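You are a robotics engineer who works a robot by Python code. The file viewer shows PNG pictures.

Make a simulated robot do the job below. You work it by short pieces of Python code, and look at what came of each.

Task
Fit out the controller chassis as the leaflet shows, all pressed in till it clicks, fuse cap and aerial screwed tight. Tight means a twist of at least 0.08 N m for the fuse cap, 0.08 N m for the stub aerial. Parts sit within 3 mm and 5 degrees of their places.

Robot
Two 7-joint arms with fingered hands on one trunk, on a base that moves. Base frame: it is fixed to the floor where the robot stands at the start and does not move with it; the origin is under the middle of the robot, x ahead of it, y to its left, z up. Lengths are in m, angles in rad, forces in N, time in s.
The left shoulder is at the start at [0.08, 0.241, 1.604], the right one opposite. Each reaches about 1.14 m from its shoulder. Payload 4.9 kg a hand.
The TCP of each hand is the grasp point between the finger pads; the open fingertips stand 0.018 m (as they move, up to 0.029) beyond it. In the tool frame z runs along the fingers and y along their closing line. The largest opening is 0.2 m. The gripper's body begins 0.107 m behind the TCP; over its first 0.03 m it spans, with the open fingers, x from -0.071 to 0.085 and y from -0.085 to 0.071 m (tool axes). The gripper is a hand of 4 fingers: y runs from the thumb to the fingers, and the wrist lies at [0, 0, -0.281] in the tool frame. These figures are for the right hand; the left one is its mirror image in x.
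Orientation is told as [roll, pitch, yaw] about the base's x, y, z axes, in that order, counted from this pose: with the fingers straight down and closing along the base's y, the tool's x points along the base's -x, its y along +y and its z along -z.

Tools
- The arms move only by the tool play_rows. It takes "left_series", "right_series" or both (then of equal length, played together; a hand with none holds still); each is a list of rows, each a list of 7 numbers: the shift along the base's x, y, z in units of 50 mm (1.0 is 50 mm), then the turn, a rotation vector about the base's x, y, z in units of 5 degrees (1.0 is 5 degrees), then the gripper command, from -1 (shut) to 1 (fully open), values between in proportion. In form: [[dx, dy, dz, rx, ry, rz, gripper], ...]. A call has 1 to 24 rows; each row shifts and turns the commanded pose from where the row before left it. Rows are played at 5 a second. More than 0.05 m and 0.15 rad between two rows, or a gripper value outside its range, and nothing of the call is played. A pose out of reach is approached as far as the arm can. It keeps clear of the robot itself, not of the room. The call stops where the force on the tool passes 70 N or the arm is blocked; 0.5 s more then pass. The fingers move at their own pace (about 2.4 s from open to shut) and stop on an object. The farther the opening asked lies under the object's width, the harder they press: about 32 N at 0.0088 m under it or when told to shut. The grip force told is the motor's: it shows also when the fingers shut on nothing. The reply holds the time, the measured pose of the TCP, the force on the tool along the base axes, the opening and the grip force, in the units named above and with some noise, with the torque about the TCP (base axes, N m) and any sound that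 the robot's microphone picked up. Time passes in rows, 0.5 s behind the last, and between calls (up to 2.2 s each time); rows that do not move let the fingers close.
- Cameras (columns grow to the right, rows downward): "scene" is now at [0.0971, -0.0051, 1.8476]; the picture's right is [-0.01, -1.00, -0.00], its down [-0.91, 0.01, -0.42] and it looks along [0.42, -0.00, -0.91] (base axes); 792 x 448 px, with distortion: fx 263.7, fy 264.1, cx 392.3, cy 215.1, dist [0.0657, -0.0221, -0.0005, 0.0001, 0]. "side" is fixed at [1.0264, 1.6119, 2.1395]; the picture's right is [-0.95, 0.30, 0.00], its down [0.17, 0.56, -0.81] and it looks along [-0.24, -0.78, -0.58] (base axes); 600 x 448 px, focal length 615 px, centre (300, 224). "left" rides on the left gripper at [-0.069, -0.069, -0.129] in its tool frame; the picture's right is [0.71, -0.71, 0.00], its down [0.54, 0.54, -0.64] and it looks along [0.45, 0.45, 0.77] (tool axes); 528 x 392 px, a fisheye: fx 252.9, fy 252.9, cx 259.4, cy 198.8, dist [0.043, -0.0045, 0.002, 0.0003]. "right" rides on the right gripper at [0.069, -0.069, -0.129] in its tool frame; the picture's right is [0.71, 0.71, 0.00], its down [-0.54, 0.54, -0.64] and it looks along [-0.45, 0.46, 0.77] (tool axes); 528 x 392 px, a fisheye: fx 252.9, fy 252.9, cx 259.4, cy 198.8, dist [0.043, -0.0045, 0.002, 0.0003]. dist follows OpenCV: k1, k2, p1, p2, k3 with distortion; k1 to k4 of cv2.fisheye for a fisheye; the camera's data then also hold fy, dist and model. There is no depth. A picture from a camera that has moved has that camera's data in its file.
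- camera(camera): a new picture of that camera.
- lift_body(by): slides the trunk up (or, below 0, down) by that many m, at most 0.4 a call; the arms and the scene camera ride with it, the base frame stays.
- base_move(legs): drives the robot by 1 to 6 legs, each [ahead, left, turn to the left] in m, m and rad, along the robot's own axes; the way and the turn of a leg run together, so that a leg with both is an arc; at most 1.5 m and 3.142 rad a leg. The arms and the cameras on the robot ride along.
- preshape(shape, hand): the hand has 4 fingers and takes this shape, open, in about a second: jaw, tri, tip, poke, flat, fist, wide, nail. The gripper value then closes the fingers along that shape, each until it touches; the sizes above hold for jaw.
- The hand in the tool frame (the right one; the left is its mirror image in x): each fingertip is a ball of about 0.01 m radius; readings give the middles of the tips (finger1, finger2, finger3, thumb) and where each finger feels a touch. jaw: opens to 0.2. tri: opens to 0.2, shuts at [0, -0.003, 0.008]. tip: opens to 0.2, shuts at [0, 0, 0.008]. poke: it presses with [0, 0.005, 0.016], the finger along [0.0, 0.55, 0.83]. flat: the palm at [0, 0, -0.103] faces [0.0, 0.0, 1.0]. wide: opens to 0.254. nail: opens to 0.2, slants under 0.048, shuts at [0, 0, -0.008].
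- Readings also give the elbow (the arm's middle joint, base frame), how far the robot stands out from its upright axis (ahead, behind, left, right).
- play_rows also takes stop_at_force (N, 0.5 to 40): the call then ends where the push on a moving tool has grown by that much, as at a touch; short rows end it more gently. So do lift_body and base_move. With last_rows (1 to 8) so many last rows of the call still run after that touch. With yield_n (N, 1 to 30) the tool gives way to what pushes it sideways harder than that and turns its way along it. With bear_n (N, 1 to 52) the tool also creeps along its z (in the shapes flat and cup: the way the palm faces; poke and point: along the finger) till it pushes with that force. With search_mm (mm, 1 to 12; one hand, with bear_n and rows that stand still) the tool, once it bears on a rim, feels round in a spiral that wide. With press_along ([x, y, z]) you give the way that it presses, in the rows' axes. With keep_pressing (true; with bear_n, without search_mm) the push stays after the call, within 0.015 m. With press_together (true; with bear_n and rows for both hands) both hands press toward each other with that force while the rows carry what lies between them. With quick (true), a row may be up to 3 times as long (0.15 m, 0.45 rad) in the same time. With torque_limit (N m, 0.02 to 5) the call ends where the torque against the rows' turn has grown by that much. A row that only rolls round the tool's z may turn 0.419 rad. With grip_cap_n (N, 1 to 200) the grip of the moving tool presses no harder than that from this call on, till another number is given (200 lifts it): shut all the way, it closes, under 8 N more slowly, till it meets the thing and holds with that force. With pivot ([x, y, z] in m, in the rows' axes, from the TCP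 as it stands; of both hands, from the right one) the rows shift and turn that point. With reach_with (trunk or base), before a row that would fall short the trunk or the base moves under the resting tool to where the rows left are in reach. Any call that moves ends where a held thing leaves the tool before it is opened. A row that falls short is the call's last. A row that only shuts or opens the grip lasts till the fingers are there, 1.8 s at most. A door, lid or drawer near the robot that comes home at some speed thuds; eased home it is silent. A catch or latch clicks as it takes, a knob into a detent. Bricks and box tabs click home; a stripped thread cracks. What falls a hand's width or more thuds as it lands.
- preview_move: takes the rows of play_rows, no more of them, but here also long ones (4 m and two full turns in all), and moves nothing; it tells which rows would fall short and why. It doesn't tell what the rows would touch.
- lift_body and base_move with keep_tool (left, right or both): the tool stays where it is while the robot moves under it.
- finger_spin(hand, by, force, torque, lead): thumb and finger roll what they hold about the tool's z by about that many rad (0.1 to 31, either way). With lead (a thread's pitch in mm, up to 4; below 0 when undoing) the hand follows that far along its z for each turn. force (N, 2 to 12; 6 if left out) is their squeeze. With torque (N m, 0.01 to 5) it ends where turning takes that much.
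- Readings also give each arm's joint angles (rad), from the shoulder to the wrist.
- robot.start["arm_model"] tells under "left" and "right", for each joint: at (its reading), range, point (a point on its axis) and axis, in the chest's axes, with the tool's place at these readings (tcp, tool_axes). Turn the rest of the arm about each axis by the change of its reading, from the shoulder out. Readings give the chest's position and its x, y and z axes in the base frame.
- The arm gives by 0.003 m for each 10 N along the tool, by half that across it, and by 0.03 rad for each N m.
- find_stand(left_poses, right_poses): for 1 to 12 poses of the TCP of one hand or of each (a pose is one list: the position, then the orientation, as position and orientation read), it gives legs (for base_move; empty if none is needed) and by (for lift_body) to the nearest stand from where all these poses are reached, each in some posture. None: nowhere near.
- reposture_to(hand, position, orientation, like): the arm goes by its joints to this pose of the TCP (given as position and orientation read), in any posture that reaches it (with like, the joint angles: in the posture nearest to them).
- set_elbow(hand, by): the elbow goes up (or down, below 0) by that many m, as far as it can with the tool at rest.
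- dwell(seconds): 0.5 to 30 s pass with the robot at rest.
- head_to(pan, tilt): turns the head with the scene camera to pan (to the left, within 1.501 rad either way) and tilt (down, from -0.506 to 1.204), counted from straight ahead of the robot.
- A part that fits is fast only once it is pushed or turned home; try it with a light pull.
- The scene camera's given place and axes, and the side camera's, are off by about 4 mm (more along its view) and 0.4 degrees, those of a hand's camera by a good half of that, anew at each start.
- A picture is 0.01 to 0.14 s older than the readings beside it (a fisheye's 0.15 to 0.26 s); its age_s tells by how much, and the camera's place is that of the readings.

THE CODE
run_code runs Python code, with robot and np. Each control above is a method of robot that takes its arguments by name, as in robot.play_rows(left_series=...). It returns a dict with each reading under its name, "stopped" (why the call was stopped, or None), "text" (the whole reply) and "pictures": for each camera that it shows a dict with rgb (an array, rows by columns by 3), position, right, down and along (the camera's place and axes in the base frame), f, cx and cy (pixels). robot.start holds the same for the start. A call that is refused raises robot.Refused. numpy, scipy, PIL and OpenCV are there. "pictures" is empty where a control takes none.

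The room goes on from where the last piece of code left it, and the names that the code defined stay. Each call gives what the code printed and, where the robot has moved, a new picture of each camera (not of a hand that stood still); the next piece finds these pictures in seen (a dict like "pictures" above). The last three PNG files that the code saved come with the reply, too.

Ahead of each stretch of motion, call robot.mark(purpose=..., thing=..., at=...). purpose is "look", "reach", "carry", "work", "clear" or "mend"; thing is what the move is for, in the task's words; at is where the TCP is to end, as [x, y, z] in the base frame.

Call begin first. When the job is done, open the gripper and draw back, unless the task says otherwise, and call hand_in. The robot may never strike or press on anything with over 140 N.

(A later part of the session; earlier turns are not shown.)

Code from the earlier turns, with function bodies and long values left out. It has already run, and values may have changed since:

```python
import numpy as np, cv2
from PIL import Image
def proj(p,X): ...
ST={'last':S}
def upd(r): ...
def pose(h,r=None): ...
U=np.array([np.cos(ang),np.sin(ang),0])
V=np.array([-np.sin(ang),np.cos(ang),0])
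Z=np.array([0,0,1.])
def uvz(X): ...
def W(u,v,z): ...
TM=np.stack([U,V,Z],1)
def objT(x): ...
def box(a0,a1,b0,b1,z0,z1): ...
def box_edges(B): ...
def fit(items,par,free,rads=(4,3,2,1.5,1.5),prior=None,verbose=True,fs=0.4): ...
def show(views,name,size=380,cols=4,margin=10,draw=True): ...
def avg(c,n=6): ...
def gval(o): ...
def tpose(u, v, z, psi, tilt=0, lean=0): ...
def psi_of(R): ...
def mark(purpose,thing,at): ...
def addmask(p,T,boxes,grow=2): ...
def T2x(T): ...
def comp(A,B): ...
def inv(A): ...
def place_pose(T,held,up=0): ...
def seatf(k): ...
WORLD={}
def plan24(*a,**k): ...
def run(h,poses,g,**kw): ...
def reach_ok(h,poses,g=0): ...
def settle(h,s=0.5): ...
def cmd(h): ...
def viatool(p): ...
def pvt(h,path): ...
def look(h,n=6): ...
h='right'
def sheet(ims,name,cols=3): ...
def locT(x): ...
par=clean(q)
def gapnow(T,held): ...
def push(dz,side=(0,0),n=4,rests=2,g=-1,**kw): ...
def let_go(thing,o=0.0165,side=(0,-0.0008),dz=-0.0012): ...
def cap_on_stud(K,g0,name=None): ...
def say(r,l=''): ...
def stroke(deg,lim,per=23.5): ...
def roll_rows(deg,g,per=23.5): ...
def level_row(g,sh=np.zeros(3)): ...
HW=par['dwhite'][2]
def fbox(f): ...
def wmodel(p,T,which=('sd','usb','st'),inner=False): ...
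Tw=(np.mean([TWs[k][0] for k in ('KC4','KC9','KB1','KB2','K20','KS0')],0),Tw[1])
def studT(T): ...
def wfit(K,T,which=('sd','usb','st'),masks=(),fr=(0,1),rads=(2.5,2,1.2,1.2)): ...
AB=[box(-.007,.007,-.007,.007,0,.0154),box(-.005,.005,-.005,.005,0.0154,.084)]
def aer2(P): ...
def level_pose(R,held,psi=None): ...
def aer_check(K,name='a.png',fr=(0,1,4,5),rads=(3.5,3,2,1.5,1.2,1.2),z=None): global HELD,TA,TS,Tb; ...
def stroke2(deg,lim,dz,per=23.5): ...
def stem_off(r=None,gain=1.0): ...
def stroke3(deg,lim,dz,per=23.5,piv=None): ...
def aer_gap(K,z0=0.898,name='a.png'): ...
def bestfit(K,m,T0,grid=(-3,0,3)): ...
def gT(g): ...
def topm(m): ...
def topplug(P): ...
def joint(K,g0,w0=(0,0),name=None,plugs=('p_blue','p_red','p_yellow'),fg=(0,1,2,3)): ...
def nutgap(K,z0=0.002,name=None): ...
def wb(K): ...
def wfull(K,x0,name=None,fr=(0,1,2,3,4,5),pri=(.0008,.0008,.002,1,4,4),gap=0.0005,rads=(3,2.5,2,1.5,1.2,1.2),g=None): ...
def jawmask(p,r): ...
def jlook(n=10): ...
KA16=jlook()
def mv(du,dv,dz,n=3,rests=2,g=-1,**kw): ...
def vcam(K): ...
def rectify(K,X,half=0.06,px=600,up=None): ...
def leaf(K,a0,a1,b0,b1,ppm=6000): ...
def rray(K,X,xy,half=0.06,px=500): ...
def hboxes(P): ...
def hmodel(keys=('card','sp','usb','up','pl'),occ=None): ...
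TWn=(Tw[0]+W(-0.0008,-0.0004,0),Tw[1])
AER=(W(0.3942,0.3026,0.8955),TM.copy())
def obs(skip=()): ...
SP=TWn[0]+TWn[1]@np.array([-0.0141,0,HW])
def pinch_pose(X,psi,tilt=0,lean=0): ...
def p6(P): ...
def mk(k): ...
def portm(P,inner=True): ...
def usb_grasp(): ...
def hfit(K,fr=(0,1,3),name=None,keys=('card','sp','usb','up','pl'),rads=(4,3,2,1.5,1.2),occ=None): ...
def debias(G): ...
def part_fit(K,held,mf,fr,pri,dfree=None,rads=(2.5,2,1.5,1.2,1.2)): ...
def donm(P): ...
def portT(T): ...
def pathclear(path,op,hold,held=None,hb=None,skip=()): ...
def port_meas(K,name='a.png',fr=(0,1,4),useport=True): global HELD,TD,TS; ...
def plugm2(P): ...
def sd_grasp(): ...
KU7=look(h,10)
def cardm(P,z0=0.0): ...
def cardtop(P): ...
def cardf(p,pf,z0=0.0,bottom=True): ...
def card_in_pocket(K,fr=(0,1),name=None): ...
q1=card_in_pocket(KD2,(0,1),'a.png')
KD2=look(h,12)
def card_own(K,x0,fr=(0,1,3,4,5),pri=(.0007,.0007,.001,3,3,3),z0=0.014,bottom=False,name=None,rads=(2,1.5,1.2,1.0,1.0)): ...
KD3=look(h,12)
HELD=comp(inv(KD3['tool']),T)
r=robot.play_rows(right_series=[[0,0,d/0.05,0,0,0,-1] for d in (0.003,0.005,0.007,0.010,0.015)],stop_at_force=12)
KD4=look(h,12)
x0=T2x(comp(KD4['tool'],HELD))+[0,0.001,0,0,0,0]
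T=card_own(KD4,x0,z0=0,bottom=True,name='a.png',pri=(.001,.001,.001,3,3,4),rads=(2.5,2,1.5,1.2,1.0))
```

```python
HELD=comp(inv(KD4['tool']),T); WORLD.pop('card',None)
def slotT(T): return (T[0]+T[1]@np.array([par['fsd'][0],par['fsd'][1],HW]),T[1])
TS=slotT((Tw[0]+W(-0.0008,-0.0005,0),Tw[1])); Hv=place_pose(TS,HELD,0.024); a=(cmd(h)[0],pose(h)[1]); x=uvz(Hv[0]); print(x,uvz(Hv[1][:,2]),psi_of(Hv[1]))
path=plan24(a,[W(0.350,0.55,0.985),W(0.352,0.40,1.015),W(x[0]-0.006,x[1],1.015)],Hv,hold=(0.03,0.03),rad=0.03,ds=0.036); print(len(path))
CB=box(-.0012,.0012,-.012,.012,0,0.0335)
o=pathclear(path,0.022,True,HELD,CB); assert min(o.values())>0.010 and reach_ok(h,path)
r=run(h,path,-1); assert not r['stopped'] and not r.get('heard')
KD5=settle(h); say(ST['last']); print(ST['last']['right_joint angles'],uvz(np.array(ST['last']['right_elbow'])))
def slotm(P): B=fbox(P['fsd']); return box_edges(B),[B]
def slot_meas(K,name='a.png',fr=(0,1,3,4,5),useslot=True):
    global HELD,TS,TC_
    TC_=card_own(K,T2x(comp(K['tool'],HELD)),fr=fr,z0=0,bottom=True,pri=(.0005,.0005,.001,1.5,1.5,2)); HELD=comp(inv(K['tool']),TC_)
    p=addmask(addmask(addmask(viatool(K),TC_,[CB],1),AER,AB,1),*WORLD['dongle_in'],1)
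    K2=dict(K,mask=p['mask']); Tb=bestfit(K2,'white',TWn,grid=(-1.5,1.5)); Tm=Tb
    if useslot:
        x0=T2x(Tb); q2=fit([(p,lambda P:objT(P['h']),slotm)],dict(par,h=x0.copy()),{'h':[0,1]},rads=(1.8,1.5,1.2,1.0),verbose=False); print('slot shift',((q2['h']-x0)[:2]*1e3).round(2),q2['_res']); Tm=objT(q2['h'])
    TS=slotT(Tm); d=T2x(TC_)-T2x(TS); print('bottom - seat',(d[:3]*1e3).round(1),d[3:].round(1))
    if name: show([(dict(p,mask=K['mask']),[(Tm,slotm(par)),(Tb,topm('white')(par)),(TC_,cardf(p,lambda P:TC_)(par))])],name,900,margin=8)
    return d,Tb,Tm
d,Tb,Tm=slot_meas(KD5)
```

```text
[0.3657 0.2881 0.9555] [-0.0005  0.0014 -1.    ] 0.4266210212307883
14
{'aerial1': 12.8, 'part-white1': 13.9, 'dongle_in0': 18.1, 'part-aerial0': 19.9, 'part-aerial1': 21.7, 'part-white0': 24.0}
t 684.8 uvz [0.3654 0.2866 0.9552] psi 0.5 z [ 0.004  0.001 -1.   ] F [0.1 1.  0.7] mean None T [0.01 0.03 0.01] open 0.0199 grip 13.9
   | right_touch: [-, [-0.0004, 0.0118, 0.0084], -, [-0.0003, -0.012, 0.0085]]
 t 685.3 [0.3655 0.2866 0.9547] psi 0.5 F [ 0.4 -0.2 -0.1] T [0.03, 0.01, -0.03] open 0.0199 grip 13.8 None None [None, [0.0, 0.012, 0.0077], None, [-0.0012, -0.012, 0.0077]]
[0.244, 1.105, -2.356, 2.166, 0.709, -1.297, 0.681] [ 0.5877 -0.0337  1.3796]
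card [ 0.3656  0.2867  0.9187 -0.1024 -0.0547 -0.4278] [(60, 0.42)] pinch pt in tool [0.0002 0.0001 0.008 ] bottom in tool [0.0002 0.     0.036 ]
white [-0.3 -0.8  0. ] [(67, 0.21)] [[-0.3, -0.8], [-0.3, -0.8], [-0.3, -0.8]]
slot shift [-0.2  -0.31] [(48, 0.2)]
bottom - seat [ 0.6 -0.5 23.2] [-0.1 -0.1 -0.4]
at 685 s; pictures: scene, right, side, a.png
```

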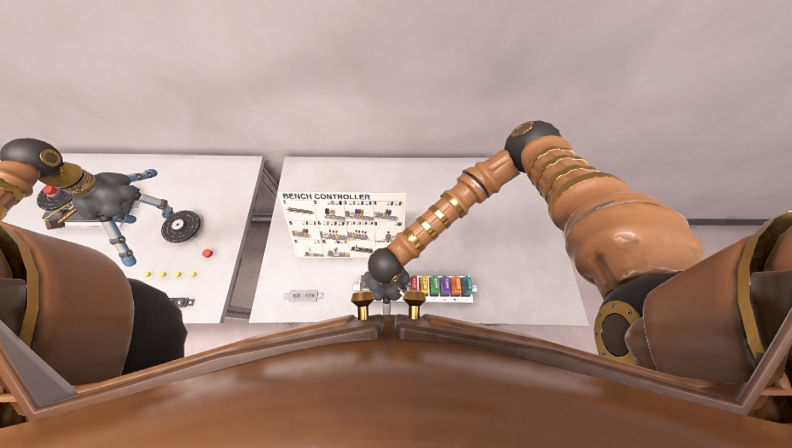

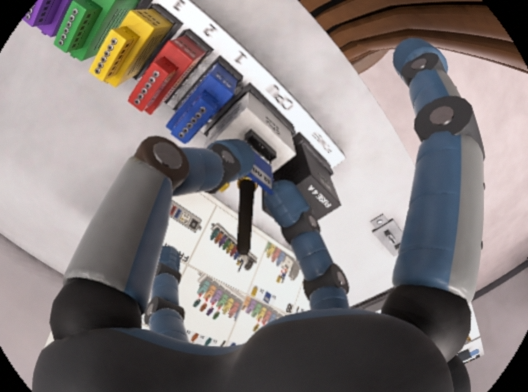

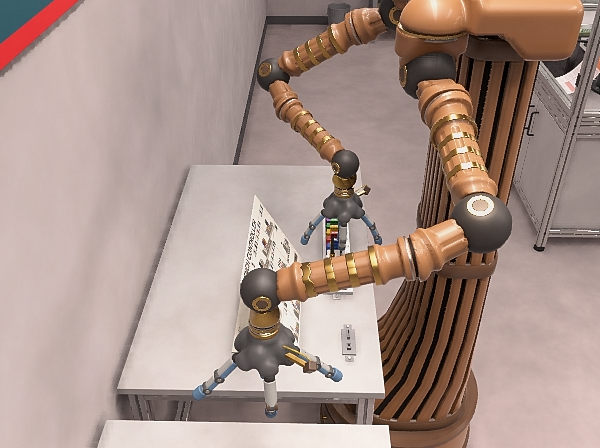

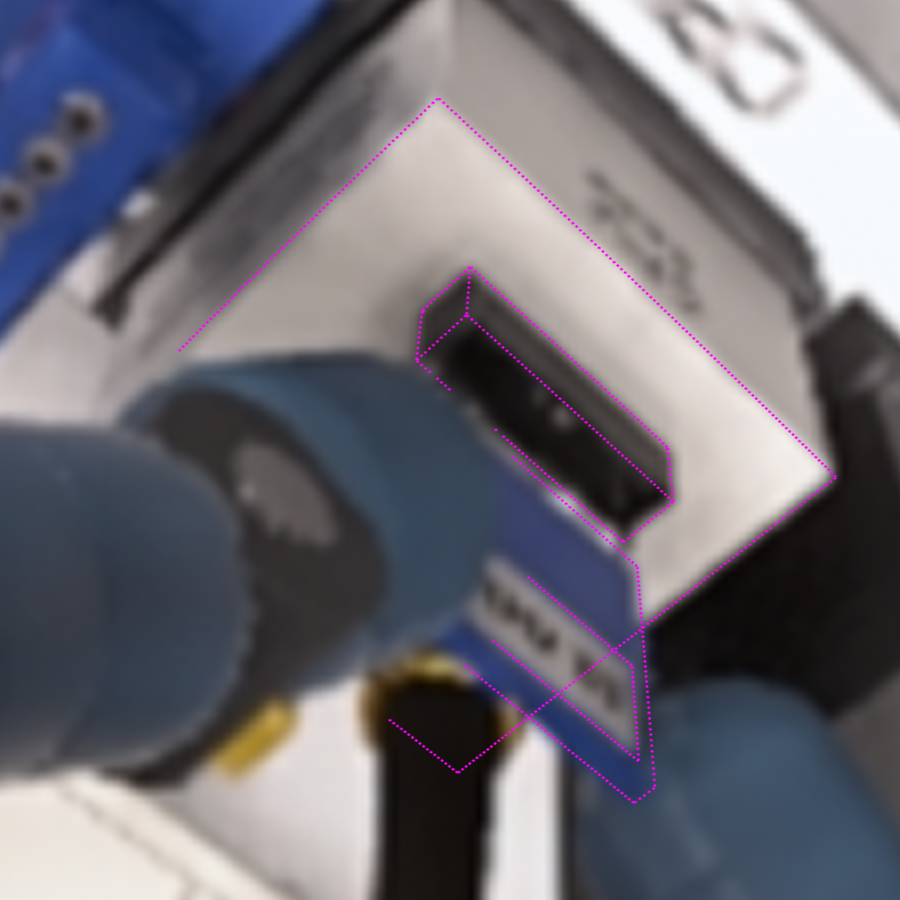

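```python
print(robot.preview_move(right_series=[[0,0,-0.2,0,0,0,-1]]*4)['text'][:120]); print('cmd-pose',uvz(cmd(h)[0]-pose(h)[0]))
F,r=push(-0.0098,side=(-0.0005,0.0003),n=3,rests=2)
KD6=look(h,12); d,Tb,Tm=slot_meas(KD6); print(ST['last']['right_joint angles'])
```

```text
every row is in reach
right fingertips at the last pose, as now bent (base frame): [[0.329, 0.191, 0.909], [0.445, 0.173
cmd-pose [0.0003 0.0015 0.0003]
t 686.3 cmd z 0.9453 meas [0.3648 0.2869 0.9457] gap 14.2 F [-0.2 -0.2  0.3] T [-0.03, 0.0, 0.02] None None [None, [0.0004, 0.0115, 0.0084], None, [0.0003, -0.0118, 0.0082]]
card [ 0.3649  0.287   0.9097 -0.1186 -0.0965 -0.3989] [(59, 0.23)] pinch pt in tool [0.0001 0.0001 0.008 ] bottom in tool [0.0001 0.0001 0.036 ]
white [-0.8 -0.7  0. ] [(64, 0.17)] [[-0.8, -0.8], [-0.8, -0.7], [-0.8, -0.8]]
slot shift [-0.21 -0.28] [(44, 0.25)]
bottom - seat [ 0.4 -0.2 14.2] [-0.1 -0.1 -0.4]
[0.244, 1.094, -2.365, 2.145, 0.698, -1.285, 0.675]
at 686 s; pictures: scene, right, side, a.png
```

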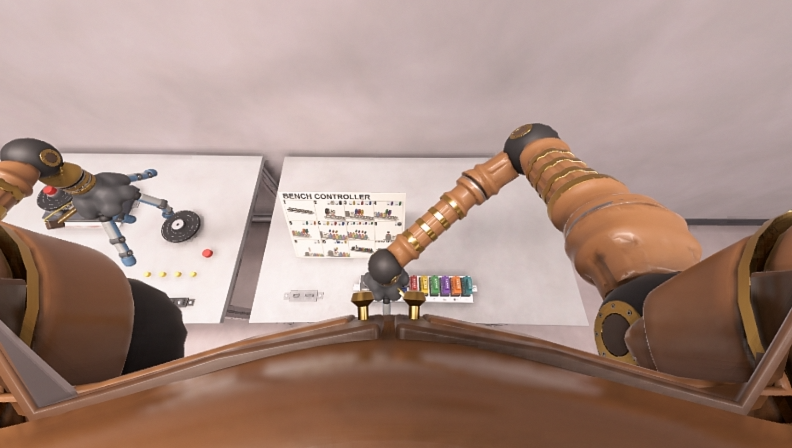

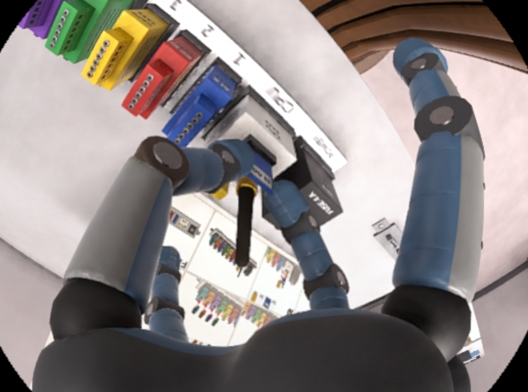

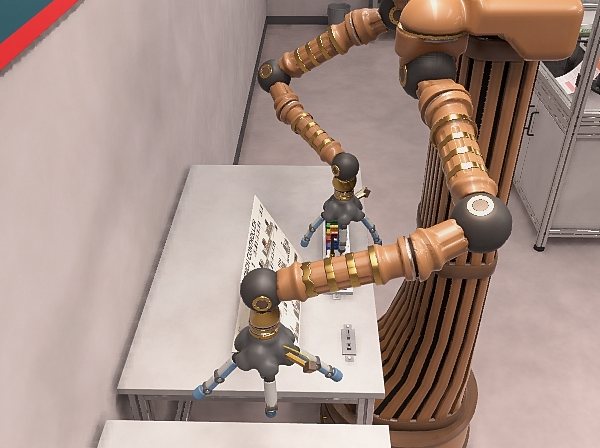

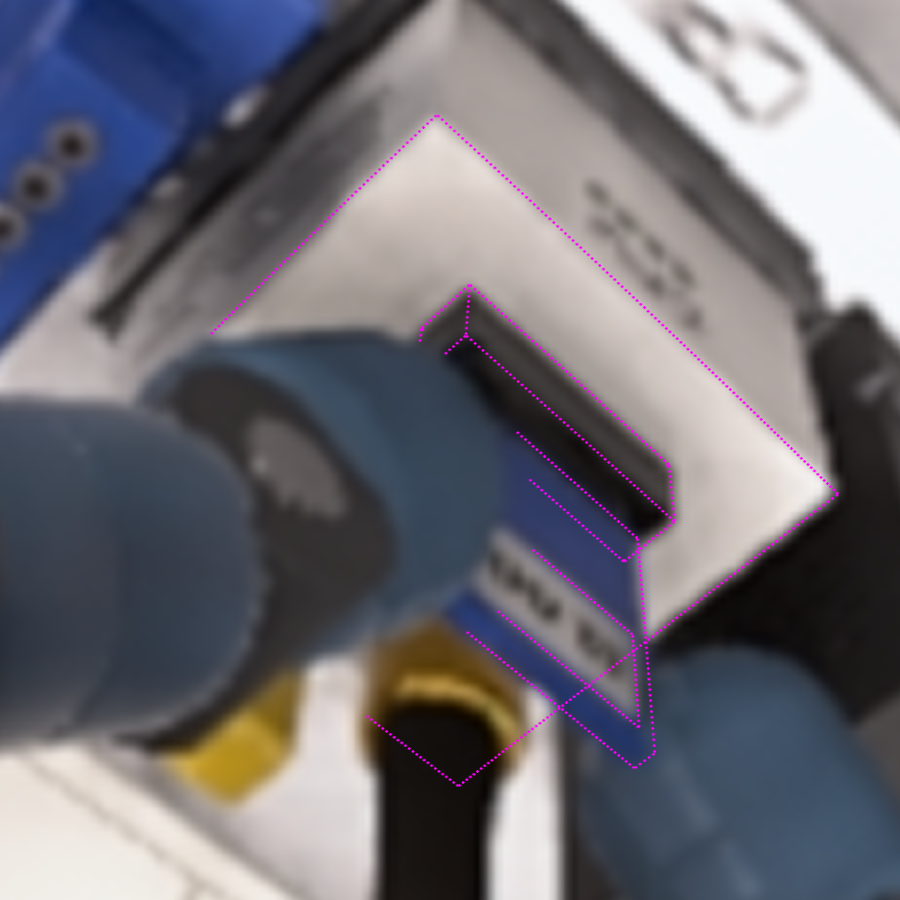

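```python
mark('work','SD card',place_pose(TS,HELD)[0])
rows=[[*map(float,W(-0.0003,0.0001,-0.0012)/0.05),0,0,0,-1]]+[[0,0,-0.0017/0.05,0,0,0,-1]]*3+[[0,0,0,0,0,0,-1]]*2
r=robot.play_rows(right_series=rows,stop_at_force=7); upd(r); say(r,'in'); print('gap',gapnow(TS,HELD),uvz(np.array(r.get('right_mean force',r['right_contact_force']))))
KD7=look(h,12); d,Tb,Tm=slot_meas(KD7,useslot=False)
```

```text
in t 687.7 [0.365  0.2881 0.941 ] psi 0.5 F [-0.7  0.1 -0.2] T [-0.02, -0.02, 0.02] open 0.0199 grip 13.6 None None [None, [0.0, 0.0122, 0.0086], None, [0.0003, -0.0116, 0.0081]]
gap 0.009545536896286677 [-0.2154  0.0749  0.53  ]
card [ 0.3651  0.2882  0.905  -0.0683 -0.1367 -0.2518] [(60, 0.18)] pinch pt in tool [0.0001 0.0002 0.008 ] bottom in tool [0.0001 0.0001 0.036 ]
white [-0.4  0.4  0. ] [(66, 0.13)] [[-0.4, 0.4], [-0.4, 0.4], [-0.4, 0.4]]
bottom - seat [-0.1 -0.4  9.5] [-0.  -0.1 -0.3]
at 688 s; pictures: scene, right, side, a.png
```

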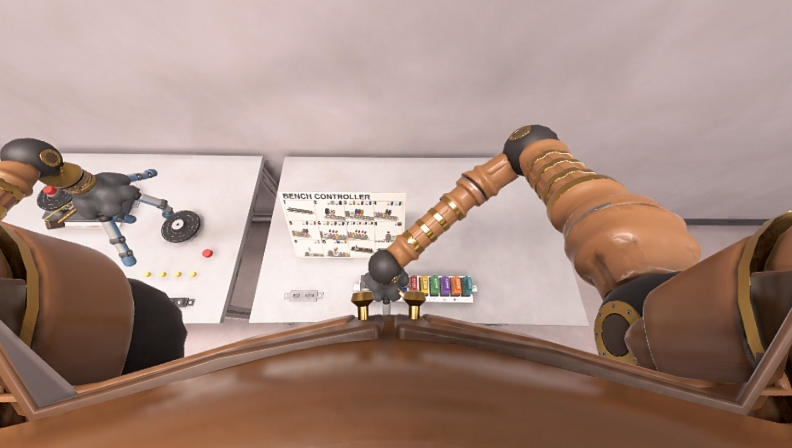

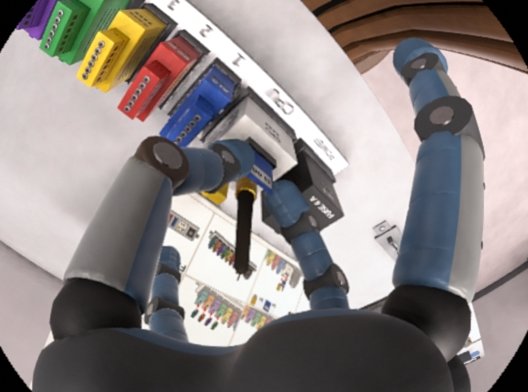

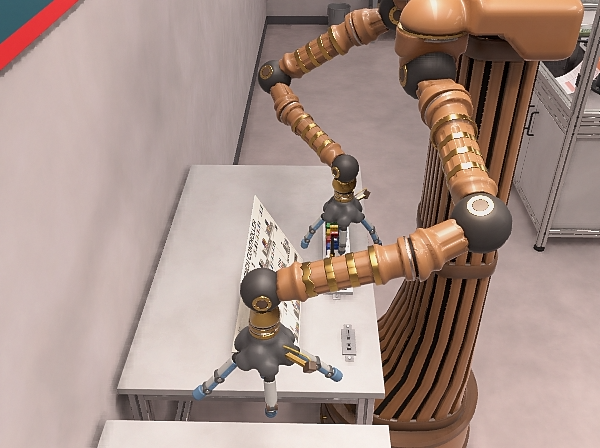

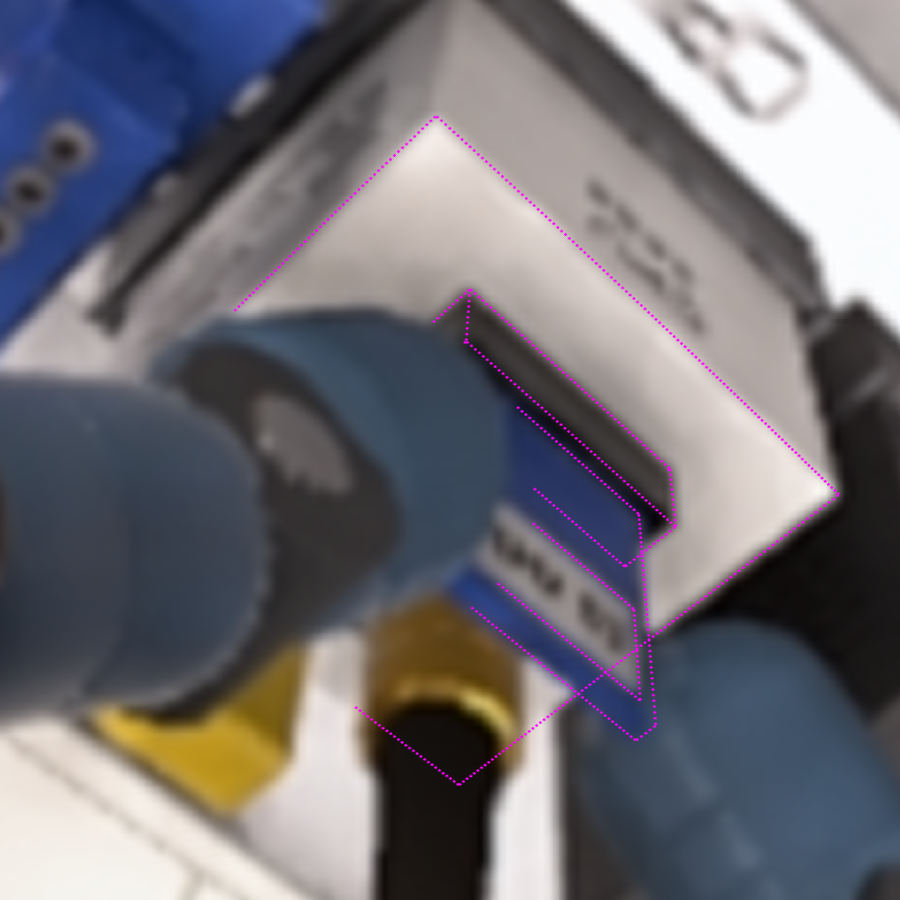

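```python
F,r=push(-0.0045,side=(0,0.0001),n=3,rests=2); g=gapnow(TS,HELD)
if F[2]<7 and g<0.0080 and not r.get('heard'): F,r=push(-0.0045,side=(float(np.clip(F[0],-2,2))*0.0002,float(np.clip(F[1],-2,2))*0.0002),n=3,rests=2)
```

```text
t 688.8 cmd z 0.9343 meas [0.365  0.2879 0.9359] gap 4.4 F [0.2 0.3 4.1] T [-0.03, -0.01, -0.02] None None [None, [-0.0007, 0.0113, 0.0076], None, [0.0003, -0.0114, 0.0085]]
t 689.9 cmd z 0.9300 meas [0.3652 0.2874 0.9333] gap 1.8 F [-0.2  1.3  4.6] T [0.01, -0.01, 0.0] None None [None, [0.0, 0.012, 0.0077], None, [0.0001, -0.0117, 0.0082]]
at 690 s; pictures: scene, right, side
```

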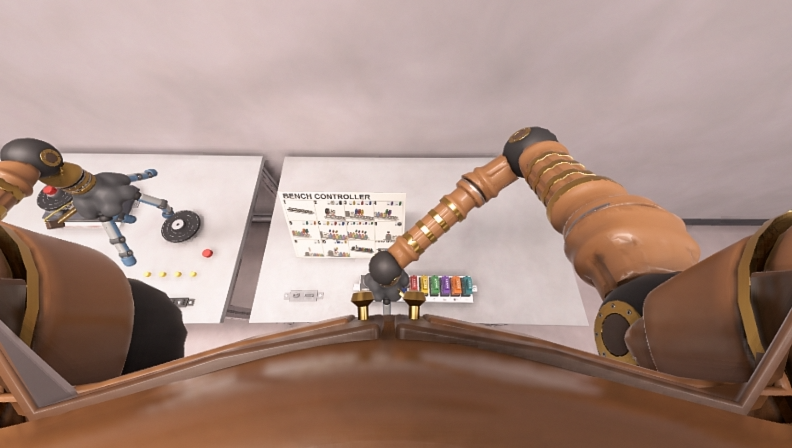

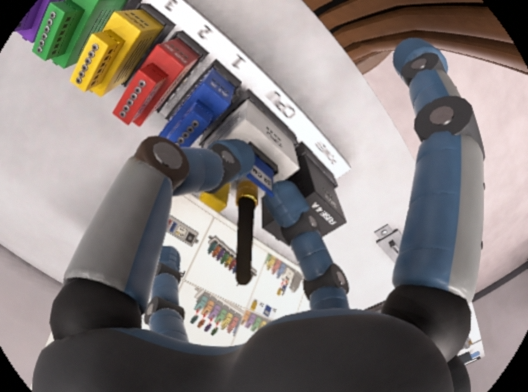

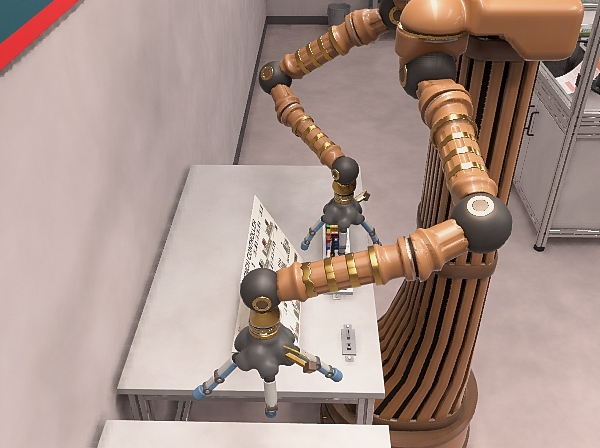

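```python
F,r=push(-0.0026,side=(0,0.0002),n=3,rests=2)
if F[2]<9 and not r.get('heard'): F,r=push(-0.0016,n=2,rests=2)
```

```text
t 691.0 cmd z 0.9273 meas [0.3651 0.2866 0.9313] gap -0.2 F [0.1 0.4 6.8] T [-0.01, 0.03, 0.02] snap None [None, [-0.0002, 0.0115, 0.0077], None, [0.0003, -0.0121, 0.0073]]
at 691 s; pictures: scene, side
```

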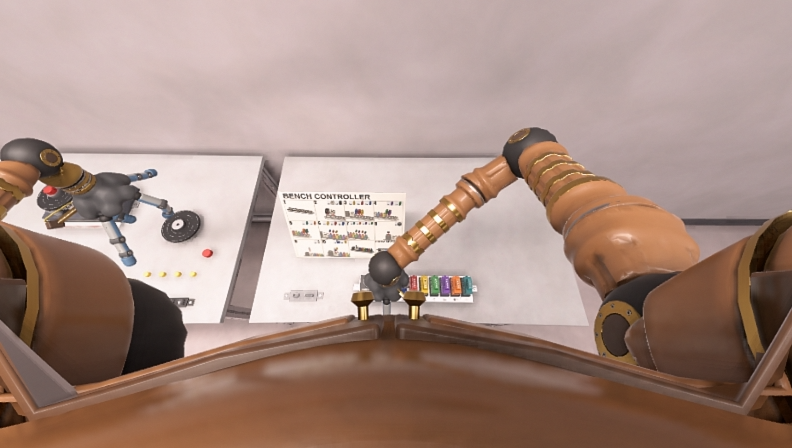

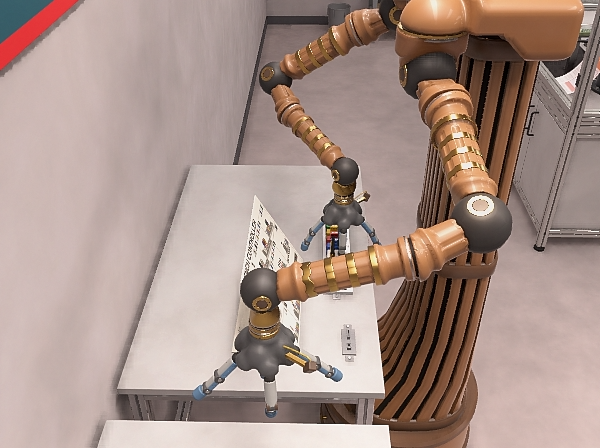

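```python
F,r=push(0.0033,n=3,rests=2)
for i in range(3):
    if F[2]<-1.3 or r.get('heard'): break
    F,r=push(float(np.clip((F[2]+1.7)*0.0004,0.0005,0.0012)),n=1,rests=2)
```

```text
t 692.1 cmd z 0.9305 meas [0.3646 0.2879 0.9309] gap -0.6 F [-0.2  0.6  1.6] T [0.03, -0.01, -0.05] None None [None, [-0.0003, 0.0123, 0.0085], None, [0.0001, -0.0123, 0.008]]
t 692.8 cmd z 0.9315 meas [0.3645 0.288  0.9314] gap -0.1 F [-0.5  0.1 -0.1] T [0.04, -0.04, 0.02] None None [None, [-0.0005, 0.0114, 0.0075], None, [0.0001, -0.0124, 0.0082]]
t 693.5 cmd z 0.9323 meas [0.3645 0.288  0.9314] gap -0.1 F [-0.3  0.3  0. ] T [0.03, 0.01, 0.02] None None [None, [0.0, 0.0125, 0.0081], None, [0.0006, -0.0122, 0.008]]
t 694.2 cmd z 0.9330 meas [0.3649 0.2872 0.9319] gap 0.4 F [ 0.   0.  -1.6] T [0.05, 0.02, -0.01] None None [None, [-0.0007, 0.012, 0.0081], None, [-0.0004, -0.0118, 0.0082]]
at 694 s; pictures: scene, side
```

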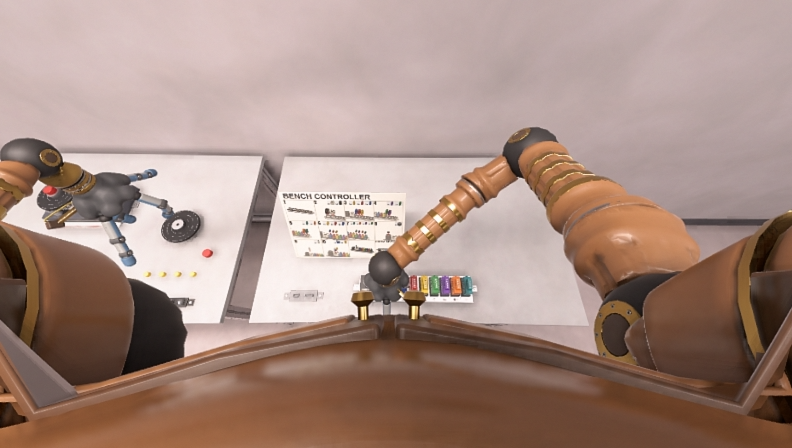

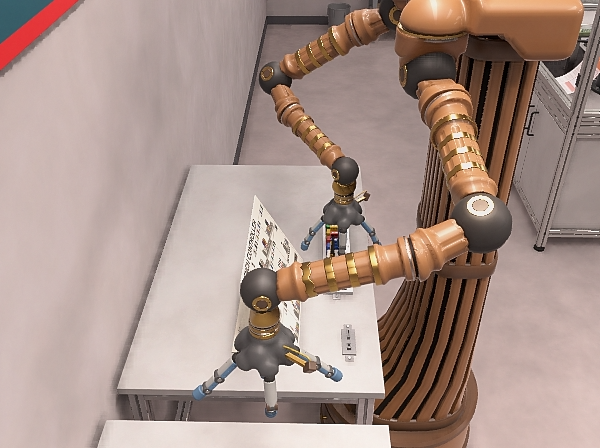

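```python
r=let_go('SD card',0.036,side=(0,0),dz=-0.0016); say(r); assert not r.get('heard') and r['right_opening']>0.031
WORLD['card_in']=((SP,TM.copy()),[CB]); KD8=look(h,12)
a=(cmd(h)[0],pose(h)[1]); x=uvz(a[0]); E_=tpose(0.375,0.24,1.09,-45)
path=[a,(a[0]+0.006*Z,a[1])]+plan24((a[0]+0.02*Z,a[1]),[W(x[0]-0.002,x[1],1.04)],E_,hold=(0.075,0.0),rad=0.03,ds=0.03); print(len(path),[round(psi_of(P_[1])) for P_ in path])
o=pathclear(path[2:],0.036,False); o=pathclear(path[2:6],0.036,True); print(reach_ok(h,path),pvt(h,path))
```

```text
t 695.9 uvz [0.3649 0.2872 0.9315] psi 0.5 z [ 0.004  0.001 -1.   ] F [-0.6 -0.3 -0.1] mean None T [ 0.02  0.04 -0.02] open 0.0357 grip 0.0
 t 695.9 [0.3649 0.2872 0.9315] psi 0.5 F [-0.6 -0.3 -0.1] T [0.03, 0.03, -0.02] open 0.0357 grip 0.0 None None None
13 [0, 0, 0, 0, 0, 0, -6, -14, -23, -31, -39, -43, -45]
{'card_in0': 13.8, 'aerial1': 15.5, 'dongle_in0': 19.4, 'p_blue0': 26.7, 'cap0': 27.3, 'aerial0': 30.0}
{'card_in0': 13.8, 'aerial1': 15.5, 'dongle_in0': 19.4, 'p_blue0': 26.7, 'cap0': 27.3, 'aerial0': 30.0}
True every row is in reach
at 696 s; pictures: scene, right, side
```

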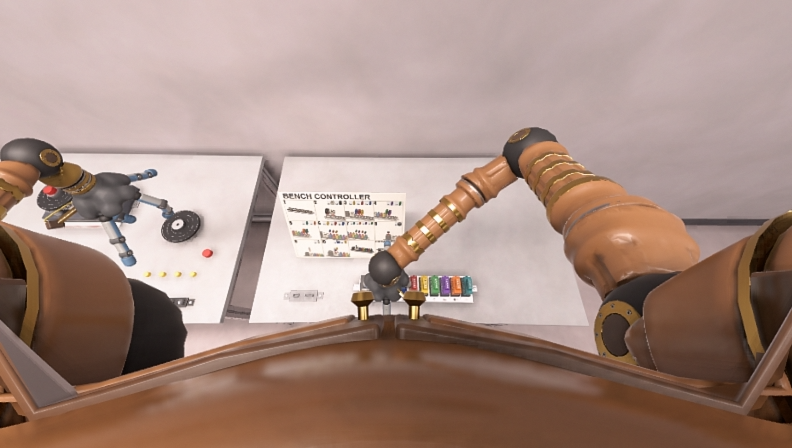

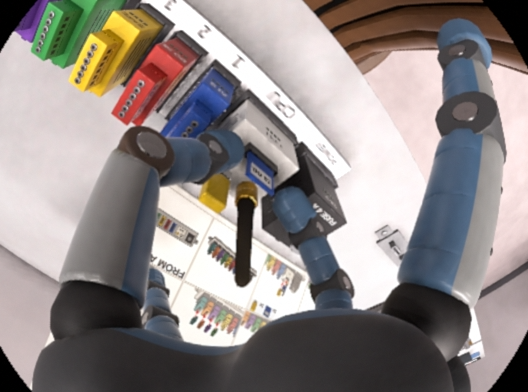

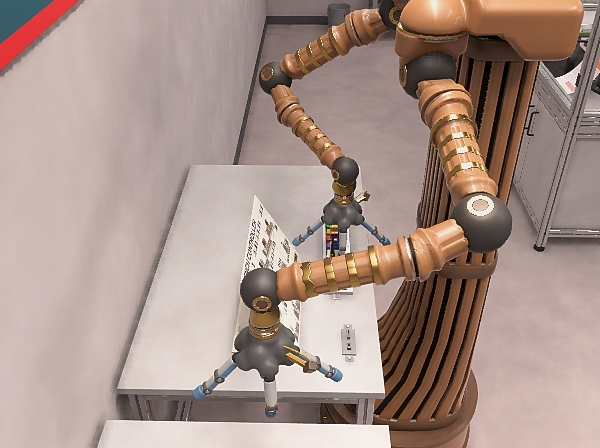

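```python
mark('clear','SD card',E_[0]); g=[gval(0.036)]*6+[1.0]*(len(path)-7); print([round(P_[0][2],3) for P_ in path])
r=run(h,path,g); assert not r['stopped']; print(r.get('heard'))
KZ=settle(h,1.0) ; KZ=look(h,16); say(ST['last']); print(ST['last']['right_joint angles'])
p=viatool(KZ)
def plane(K,z,u0,u1,v0,v1,ppm=3500):
    p=vcam(K); vv=np.linspace(v0,v1,int(abs(v1-v0)*ppm)); uu=np.linspace(u1,u0,int(abs(u1-u0)*ppm)); A,B=np.meshgrid(vv,uu)
    P=A[...,None]*V+B[...,None]*U+z*Z; uv=proj(p,P.reshape(-1,3)).reshape(*A.shape,2).astype(np.float32)
    return Image.fromarray(cv2.remap(K['rgb'],uv[...,0],uv[...,1],cv2.INTER_CUBIC))
plane(KZ,0.89,0.30,0.47,0.43,-0.07).save('a.png')
```

```text
[np.float64(0.932), np.float64(0.938), np.float64(0.952), np.float64(0.965), np.float64(0.994), np.float64(1.023), np.float64(1.038), np.float64(1.051), np.float64(1.062), np.float64(1.072), np.float64(1.082), np.float64(1.087), np.float64(1.09)]
t 698.8 uvz [0.3751 0.2399 1.0891] psi -44.8 z [ 0.005  0.004 -1.   ] F [ 0.1  0.4 -1. ] mean None T [-0.02 -0.04  0.03] open 0.1815 grip 0.0
None
 t 699.9 [0.375  0.2397 1.0891] psi -44.7 F [ 0.1 -0.3 -0.1] T [0.02, 0.0, 0.0] open 0.198 grip 0.0 None None None
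[0.531, 1.093, -2.19, 2.489, 0.799, -1.621, 1.318]
at 700 s; pictures: scene, right, side, a.png
```

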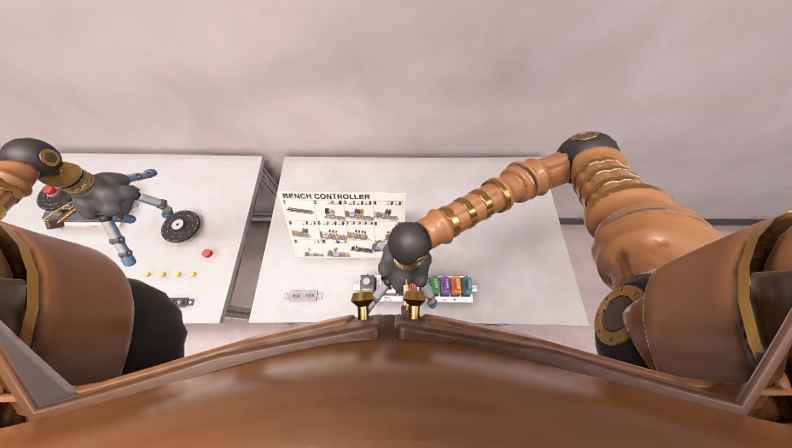

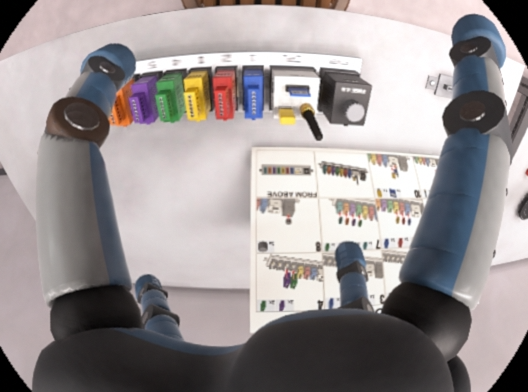

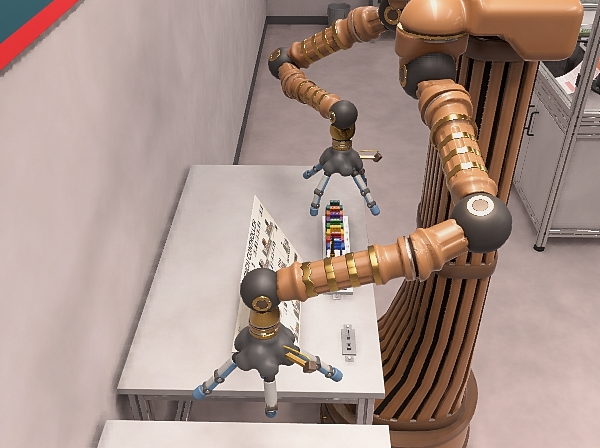

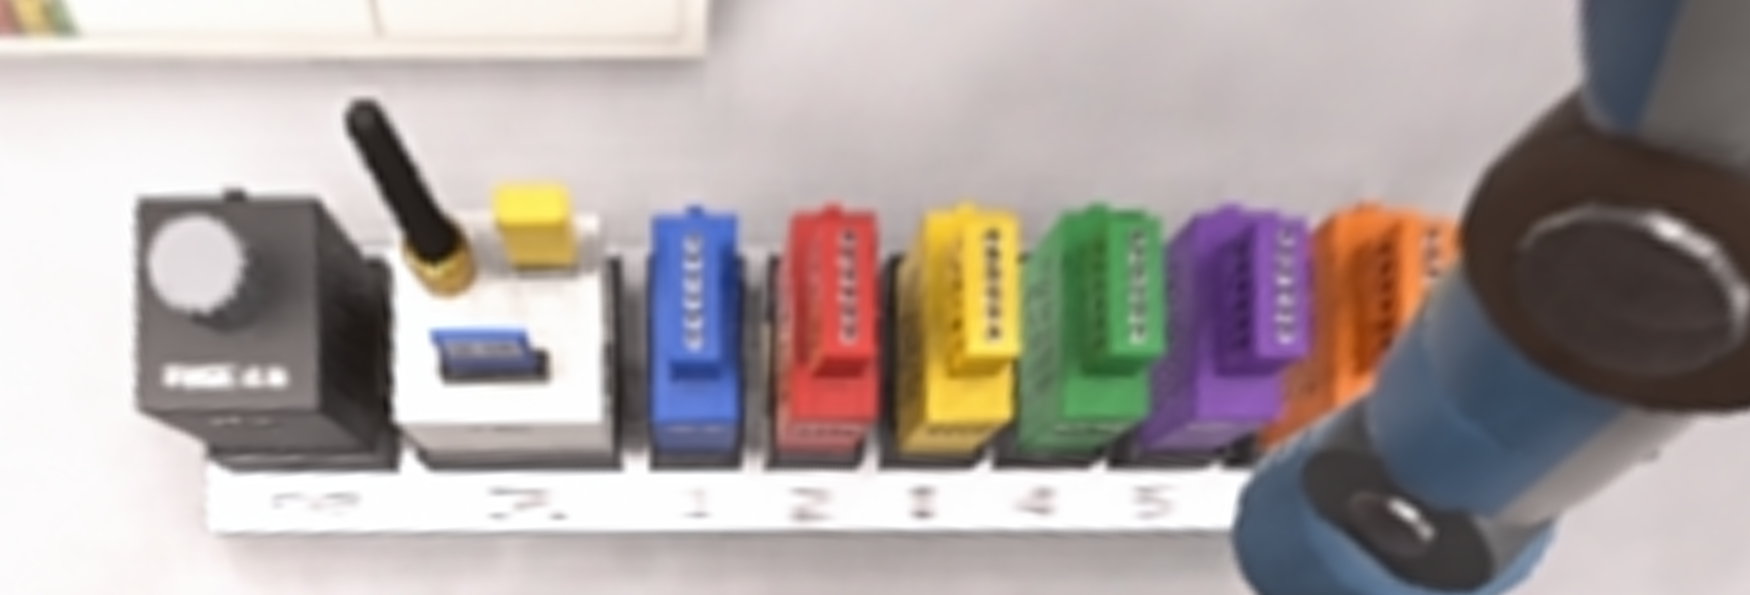

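```python
def rel_fit(views,T_of,mfs,x0,fr,pri,label):
    P=dict(par,pl=np.array(x0,float)); items=[]
    for K,Tm in views:
        p=viatool(K); pf=(lambda Tm:lambda P:comp(Tm,locT(P['pl'])))(Tm); items.append((p,pf,mfs(p,pf)))
    qq=fit(items,P,{'pl':list(fr)},rads=(2,1.5,1.2,1.0),prior={'pl':np.array(pri)*0.4},verbose=False); d=qq['pl']-np.array(x0); print(label,'off mm',(d[:3]*1e3).round(1),'deg',d[3:].round(1),qq['_res'])
    return [(p,[(pf(qq),mf(qq))]) for p,pf,mf in items]
TZ,qq=wfull(KZ,T2x(TWn),None,pri=(.002,.002,.001,1,2,2),gap=0.0012); Tk=bestfit(KZ,'black',seatf('black')(par),grid=(-1,1))
T8=bestfit(KD8,'white',TWn,grid=(-1.5,1.5)); T7=bestfit(KU7,'white',TWn,grid=(-1.5,1.5)); TZb=bestfit(KZ,'white',TWn,grid=(-1.5,1.5))
v1=rel_fit([(KZ,TZb),(KD8,T8)],None,lambda p,pf:cardf(p,pf,0.013,False),[par['fsd'][0],par['fsd'][1],HW,0,0,0],(0,1,2,3,4,5),(.001,.001,.002,2,3,3),'card')
v2=rel_fit([(KZ,TZb),(KU7,T7)],None,lambda p,pf:donm,[par['fusb'][0],par['fusb'][1],HW,0,0,0],(0,1,2,3,4,5),(.001,.001,.002,2,3,3),'dongle')
show(v1+v2,'a.png',450,cols=4,margin=10)
qq=joint(KZ,(0,0,0,0,0,0),(-0.0008,-0.0005),name='b.png',plugs=('p_blue','p_red','p_yellow','p_green','p_purple'))
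qq=joint(KA16,(0,0,0,0,0,0),(-0.002,-0.004),name=None,plugs=('p_blue','p_red','p_yellow','p_green','p_purple'))
SC=avg('scene',12); SD_=avg('side',12); sheet([rectify(SC,W(0.38,0.17,0.89),0.26,800,up=U),rectify(SD_,W(0.38,0.2,0.90),0.14,800)],'c.png',2)
```

```text
base [-1.5 -0.4 -0. ] yaw,roll,pitch [-0.   0.3 -0.2] top shift [-1.8 -0.7 -0. ] [(178, 0.29)]
black [-0.5  0.5  0. ] [(75, 0.22)] [[-0.5, 0.5], [-0.5, 0.5], [-0.5, 0.5]]
white [-1.1 -0.5  0. ] [(78, 0.15)] [[-1.1, -0.5], [1.0, -0.5], [1.0, -0.5]]
white [ 0.2 -0.2  0. ] [(103, 0.23)] [[0.1, -0.2], [0.1, 1.7], [0.1, 1.8]]
white [-1.4 -0.2  0. ] [(78, 0.16)] [[-1.4, -0.2], [-1.4, -0.2], [-1.4, -0.2]]
card off mm [0.1 0.  0.3] deg [-0.2  0.1  0.5] [(31, 0.13), (63, 0.19)]
dongle off mm [0.1 0.  0.1] deg [0.4 0.  0.8] [(33, 0.32), (65, 0.57)]
g [-0.2  0.4  0.1] [0.22 0.   0.  ] white extra [-2.1 -0.9  0. ] [(75, 0.22), (77, 0.14), (19, 1.13), (31, 0.22), (31, 0.28), (32, 0.66), (32, 0.18)]
g [0.1 0.2 0.5] [-0.05  0.    0.  ] white extra [-2.1 -3.7  0. ] [(54, 0.18), (77, 0.44), (1, 1.01), (17, 0.25), (49, 0.49), (45, 0.76), (40, 0.14)]
at 700 s; pictures: a.png, b.png, c.png
```

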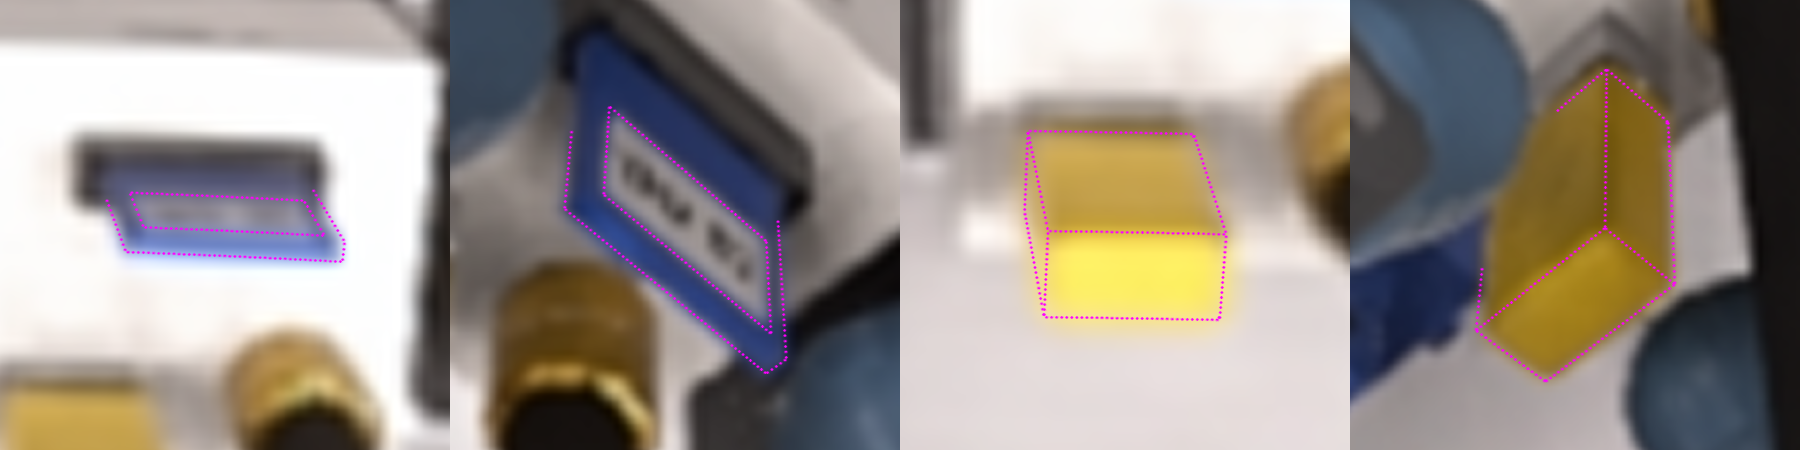

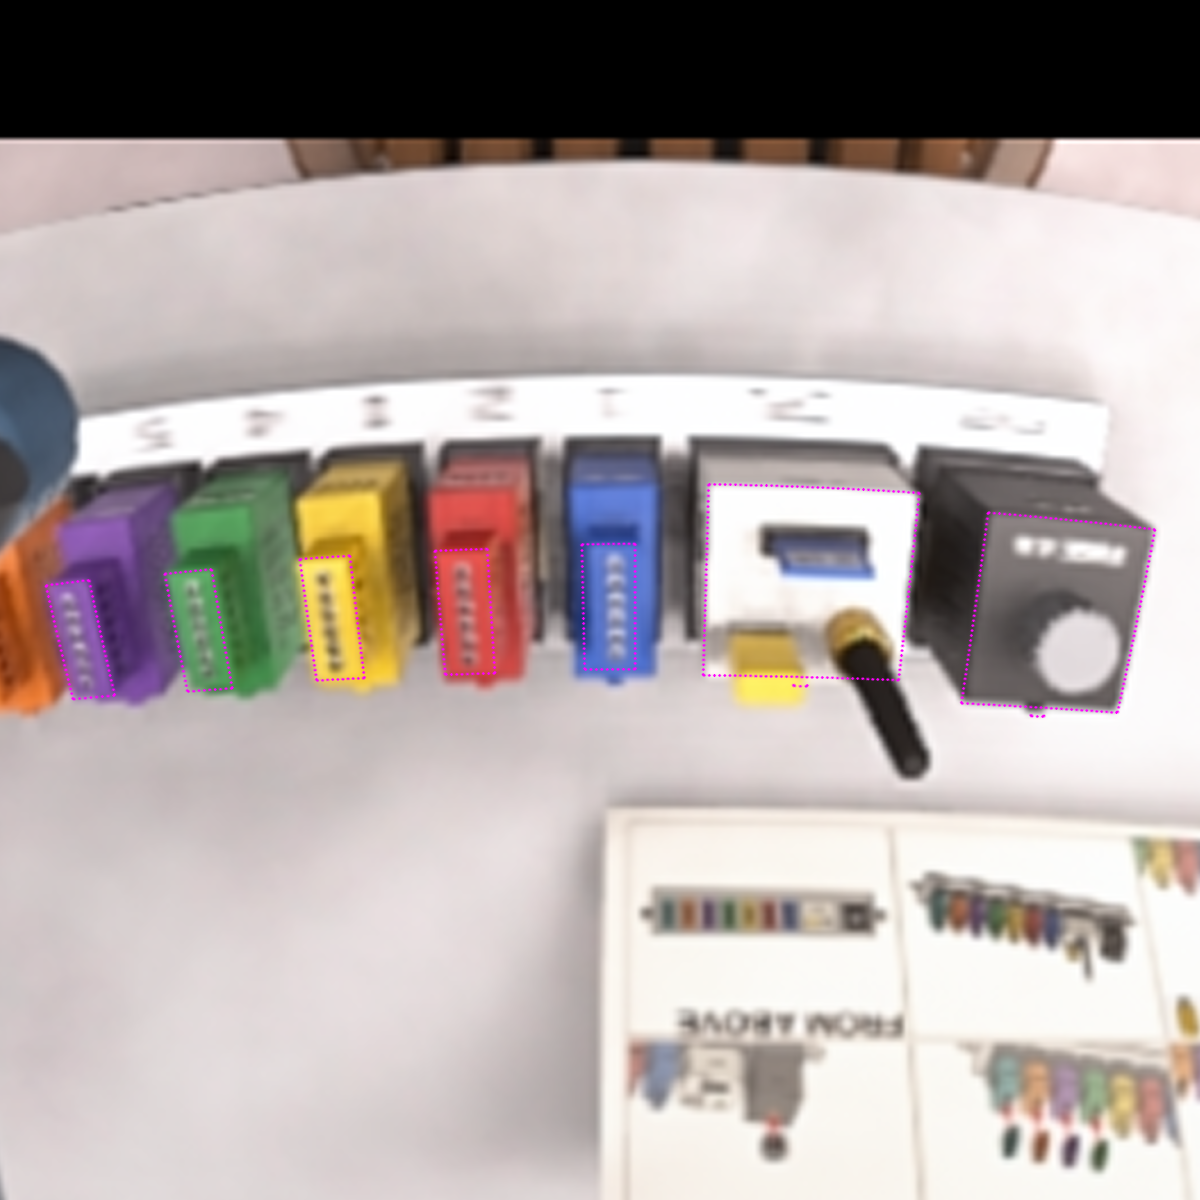

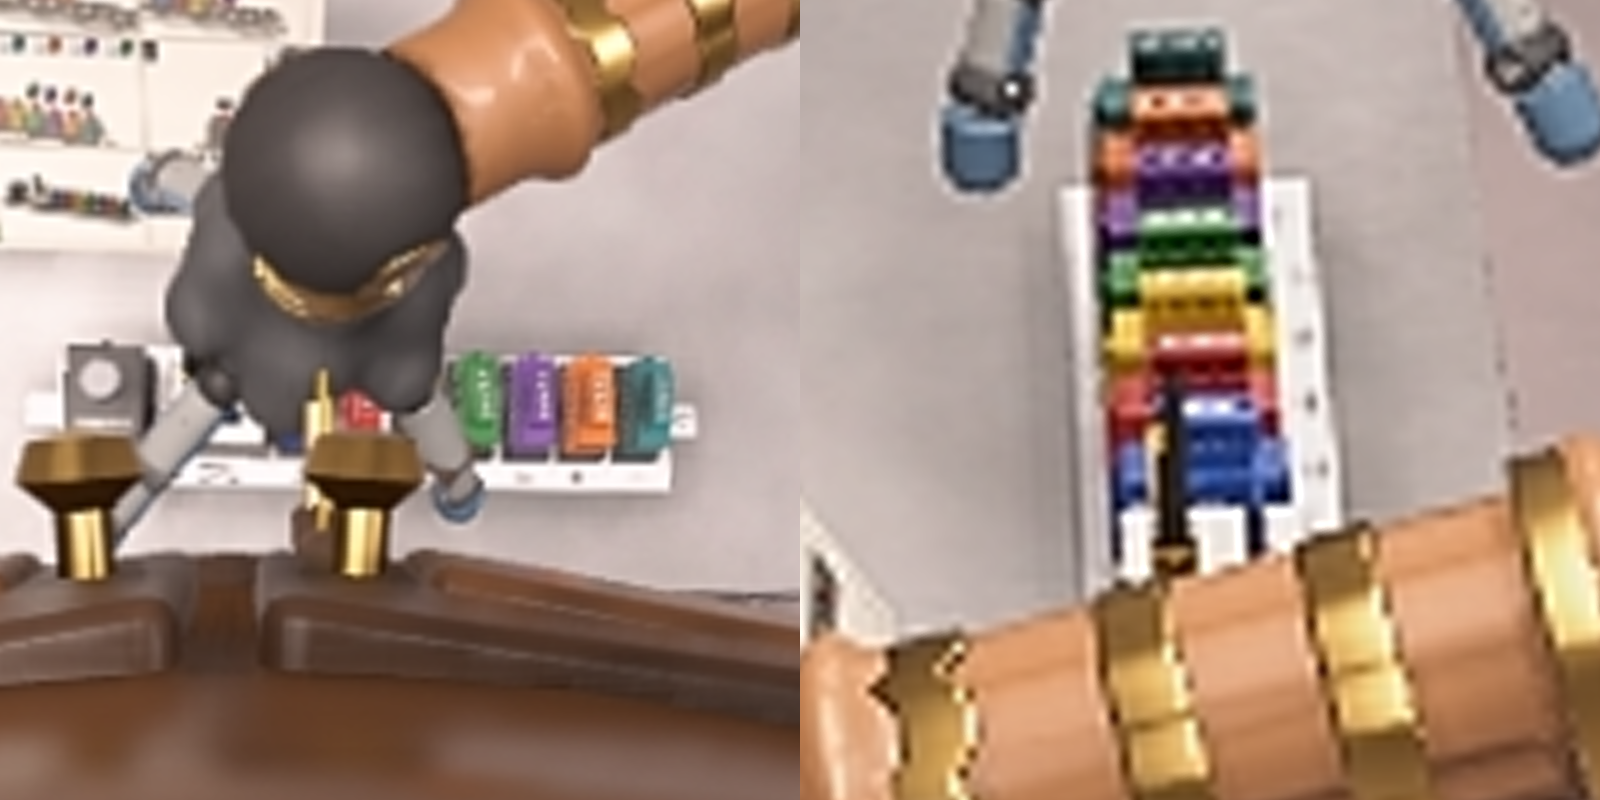

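Request:
hand_in()

```text
Handed in.
```

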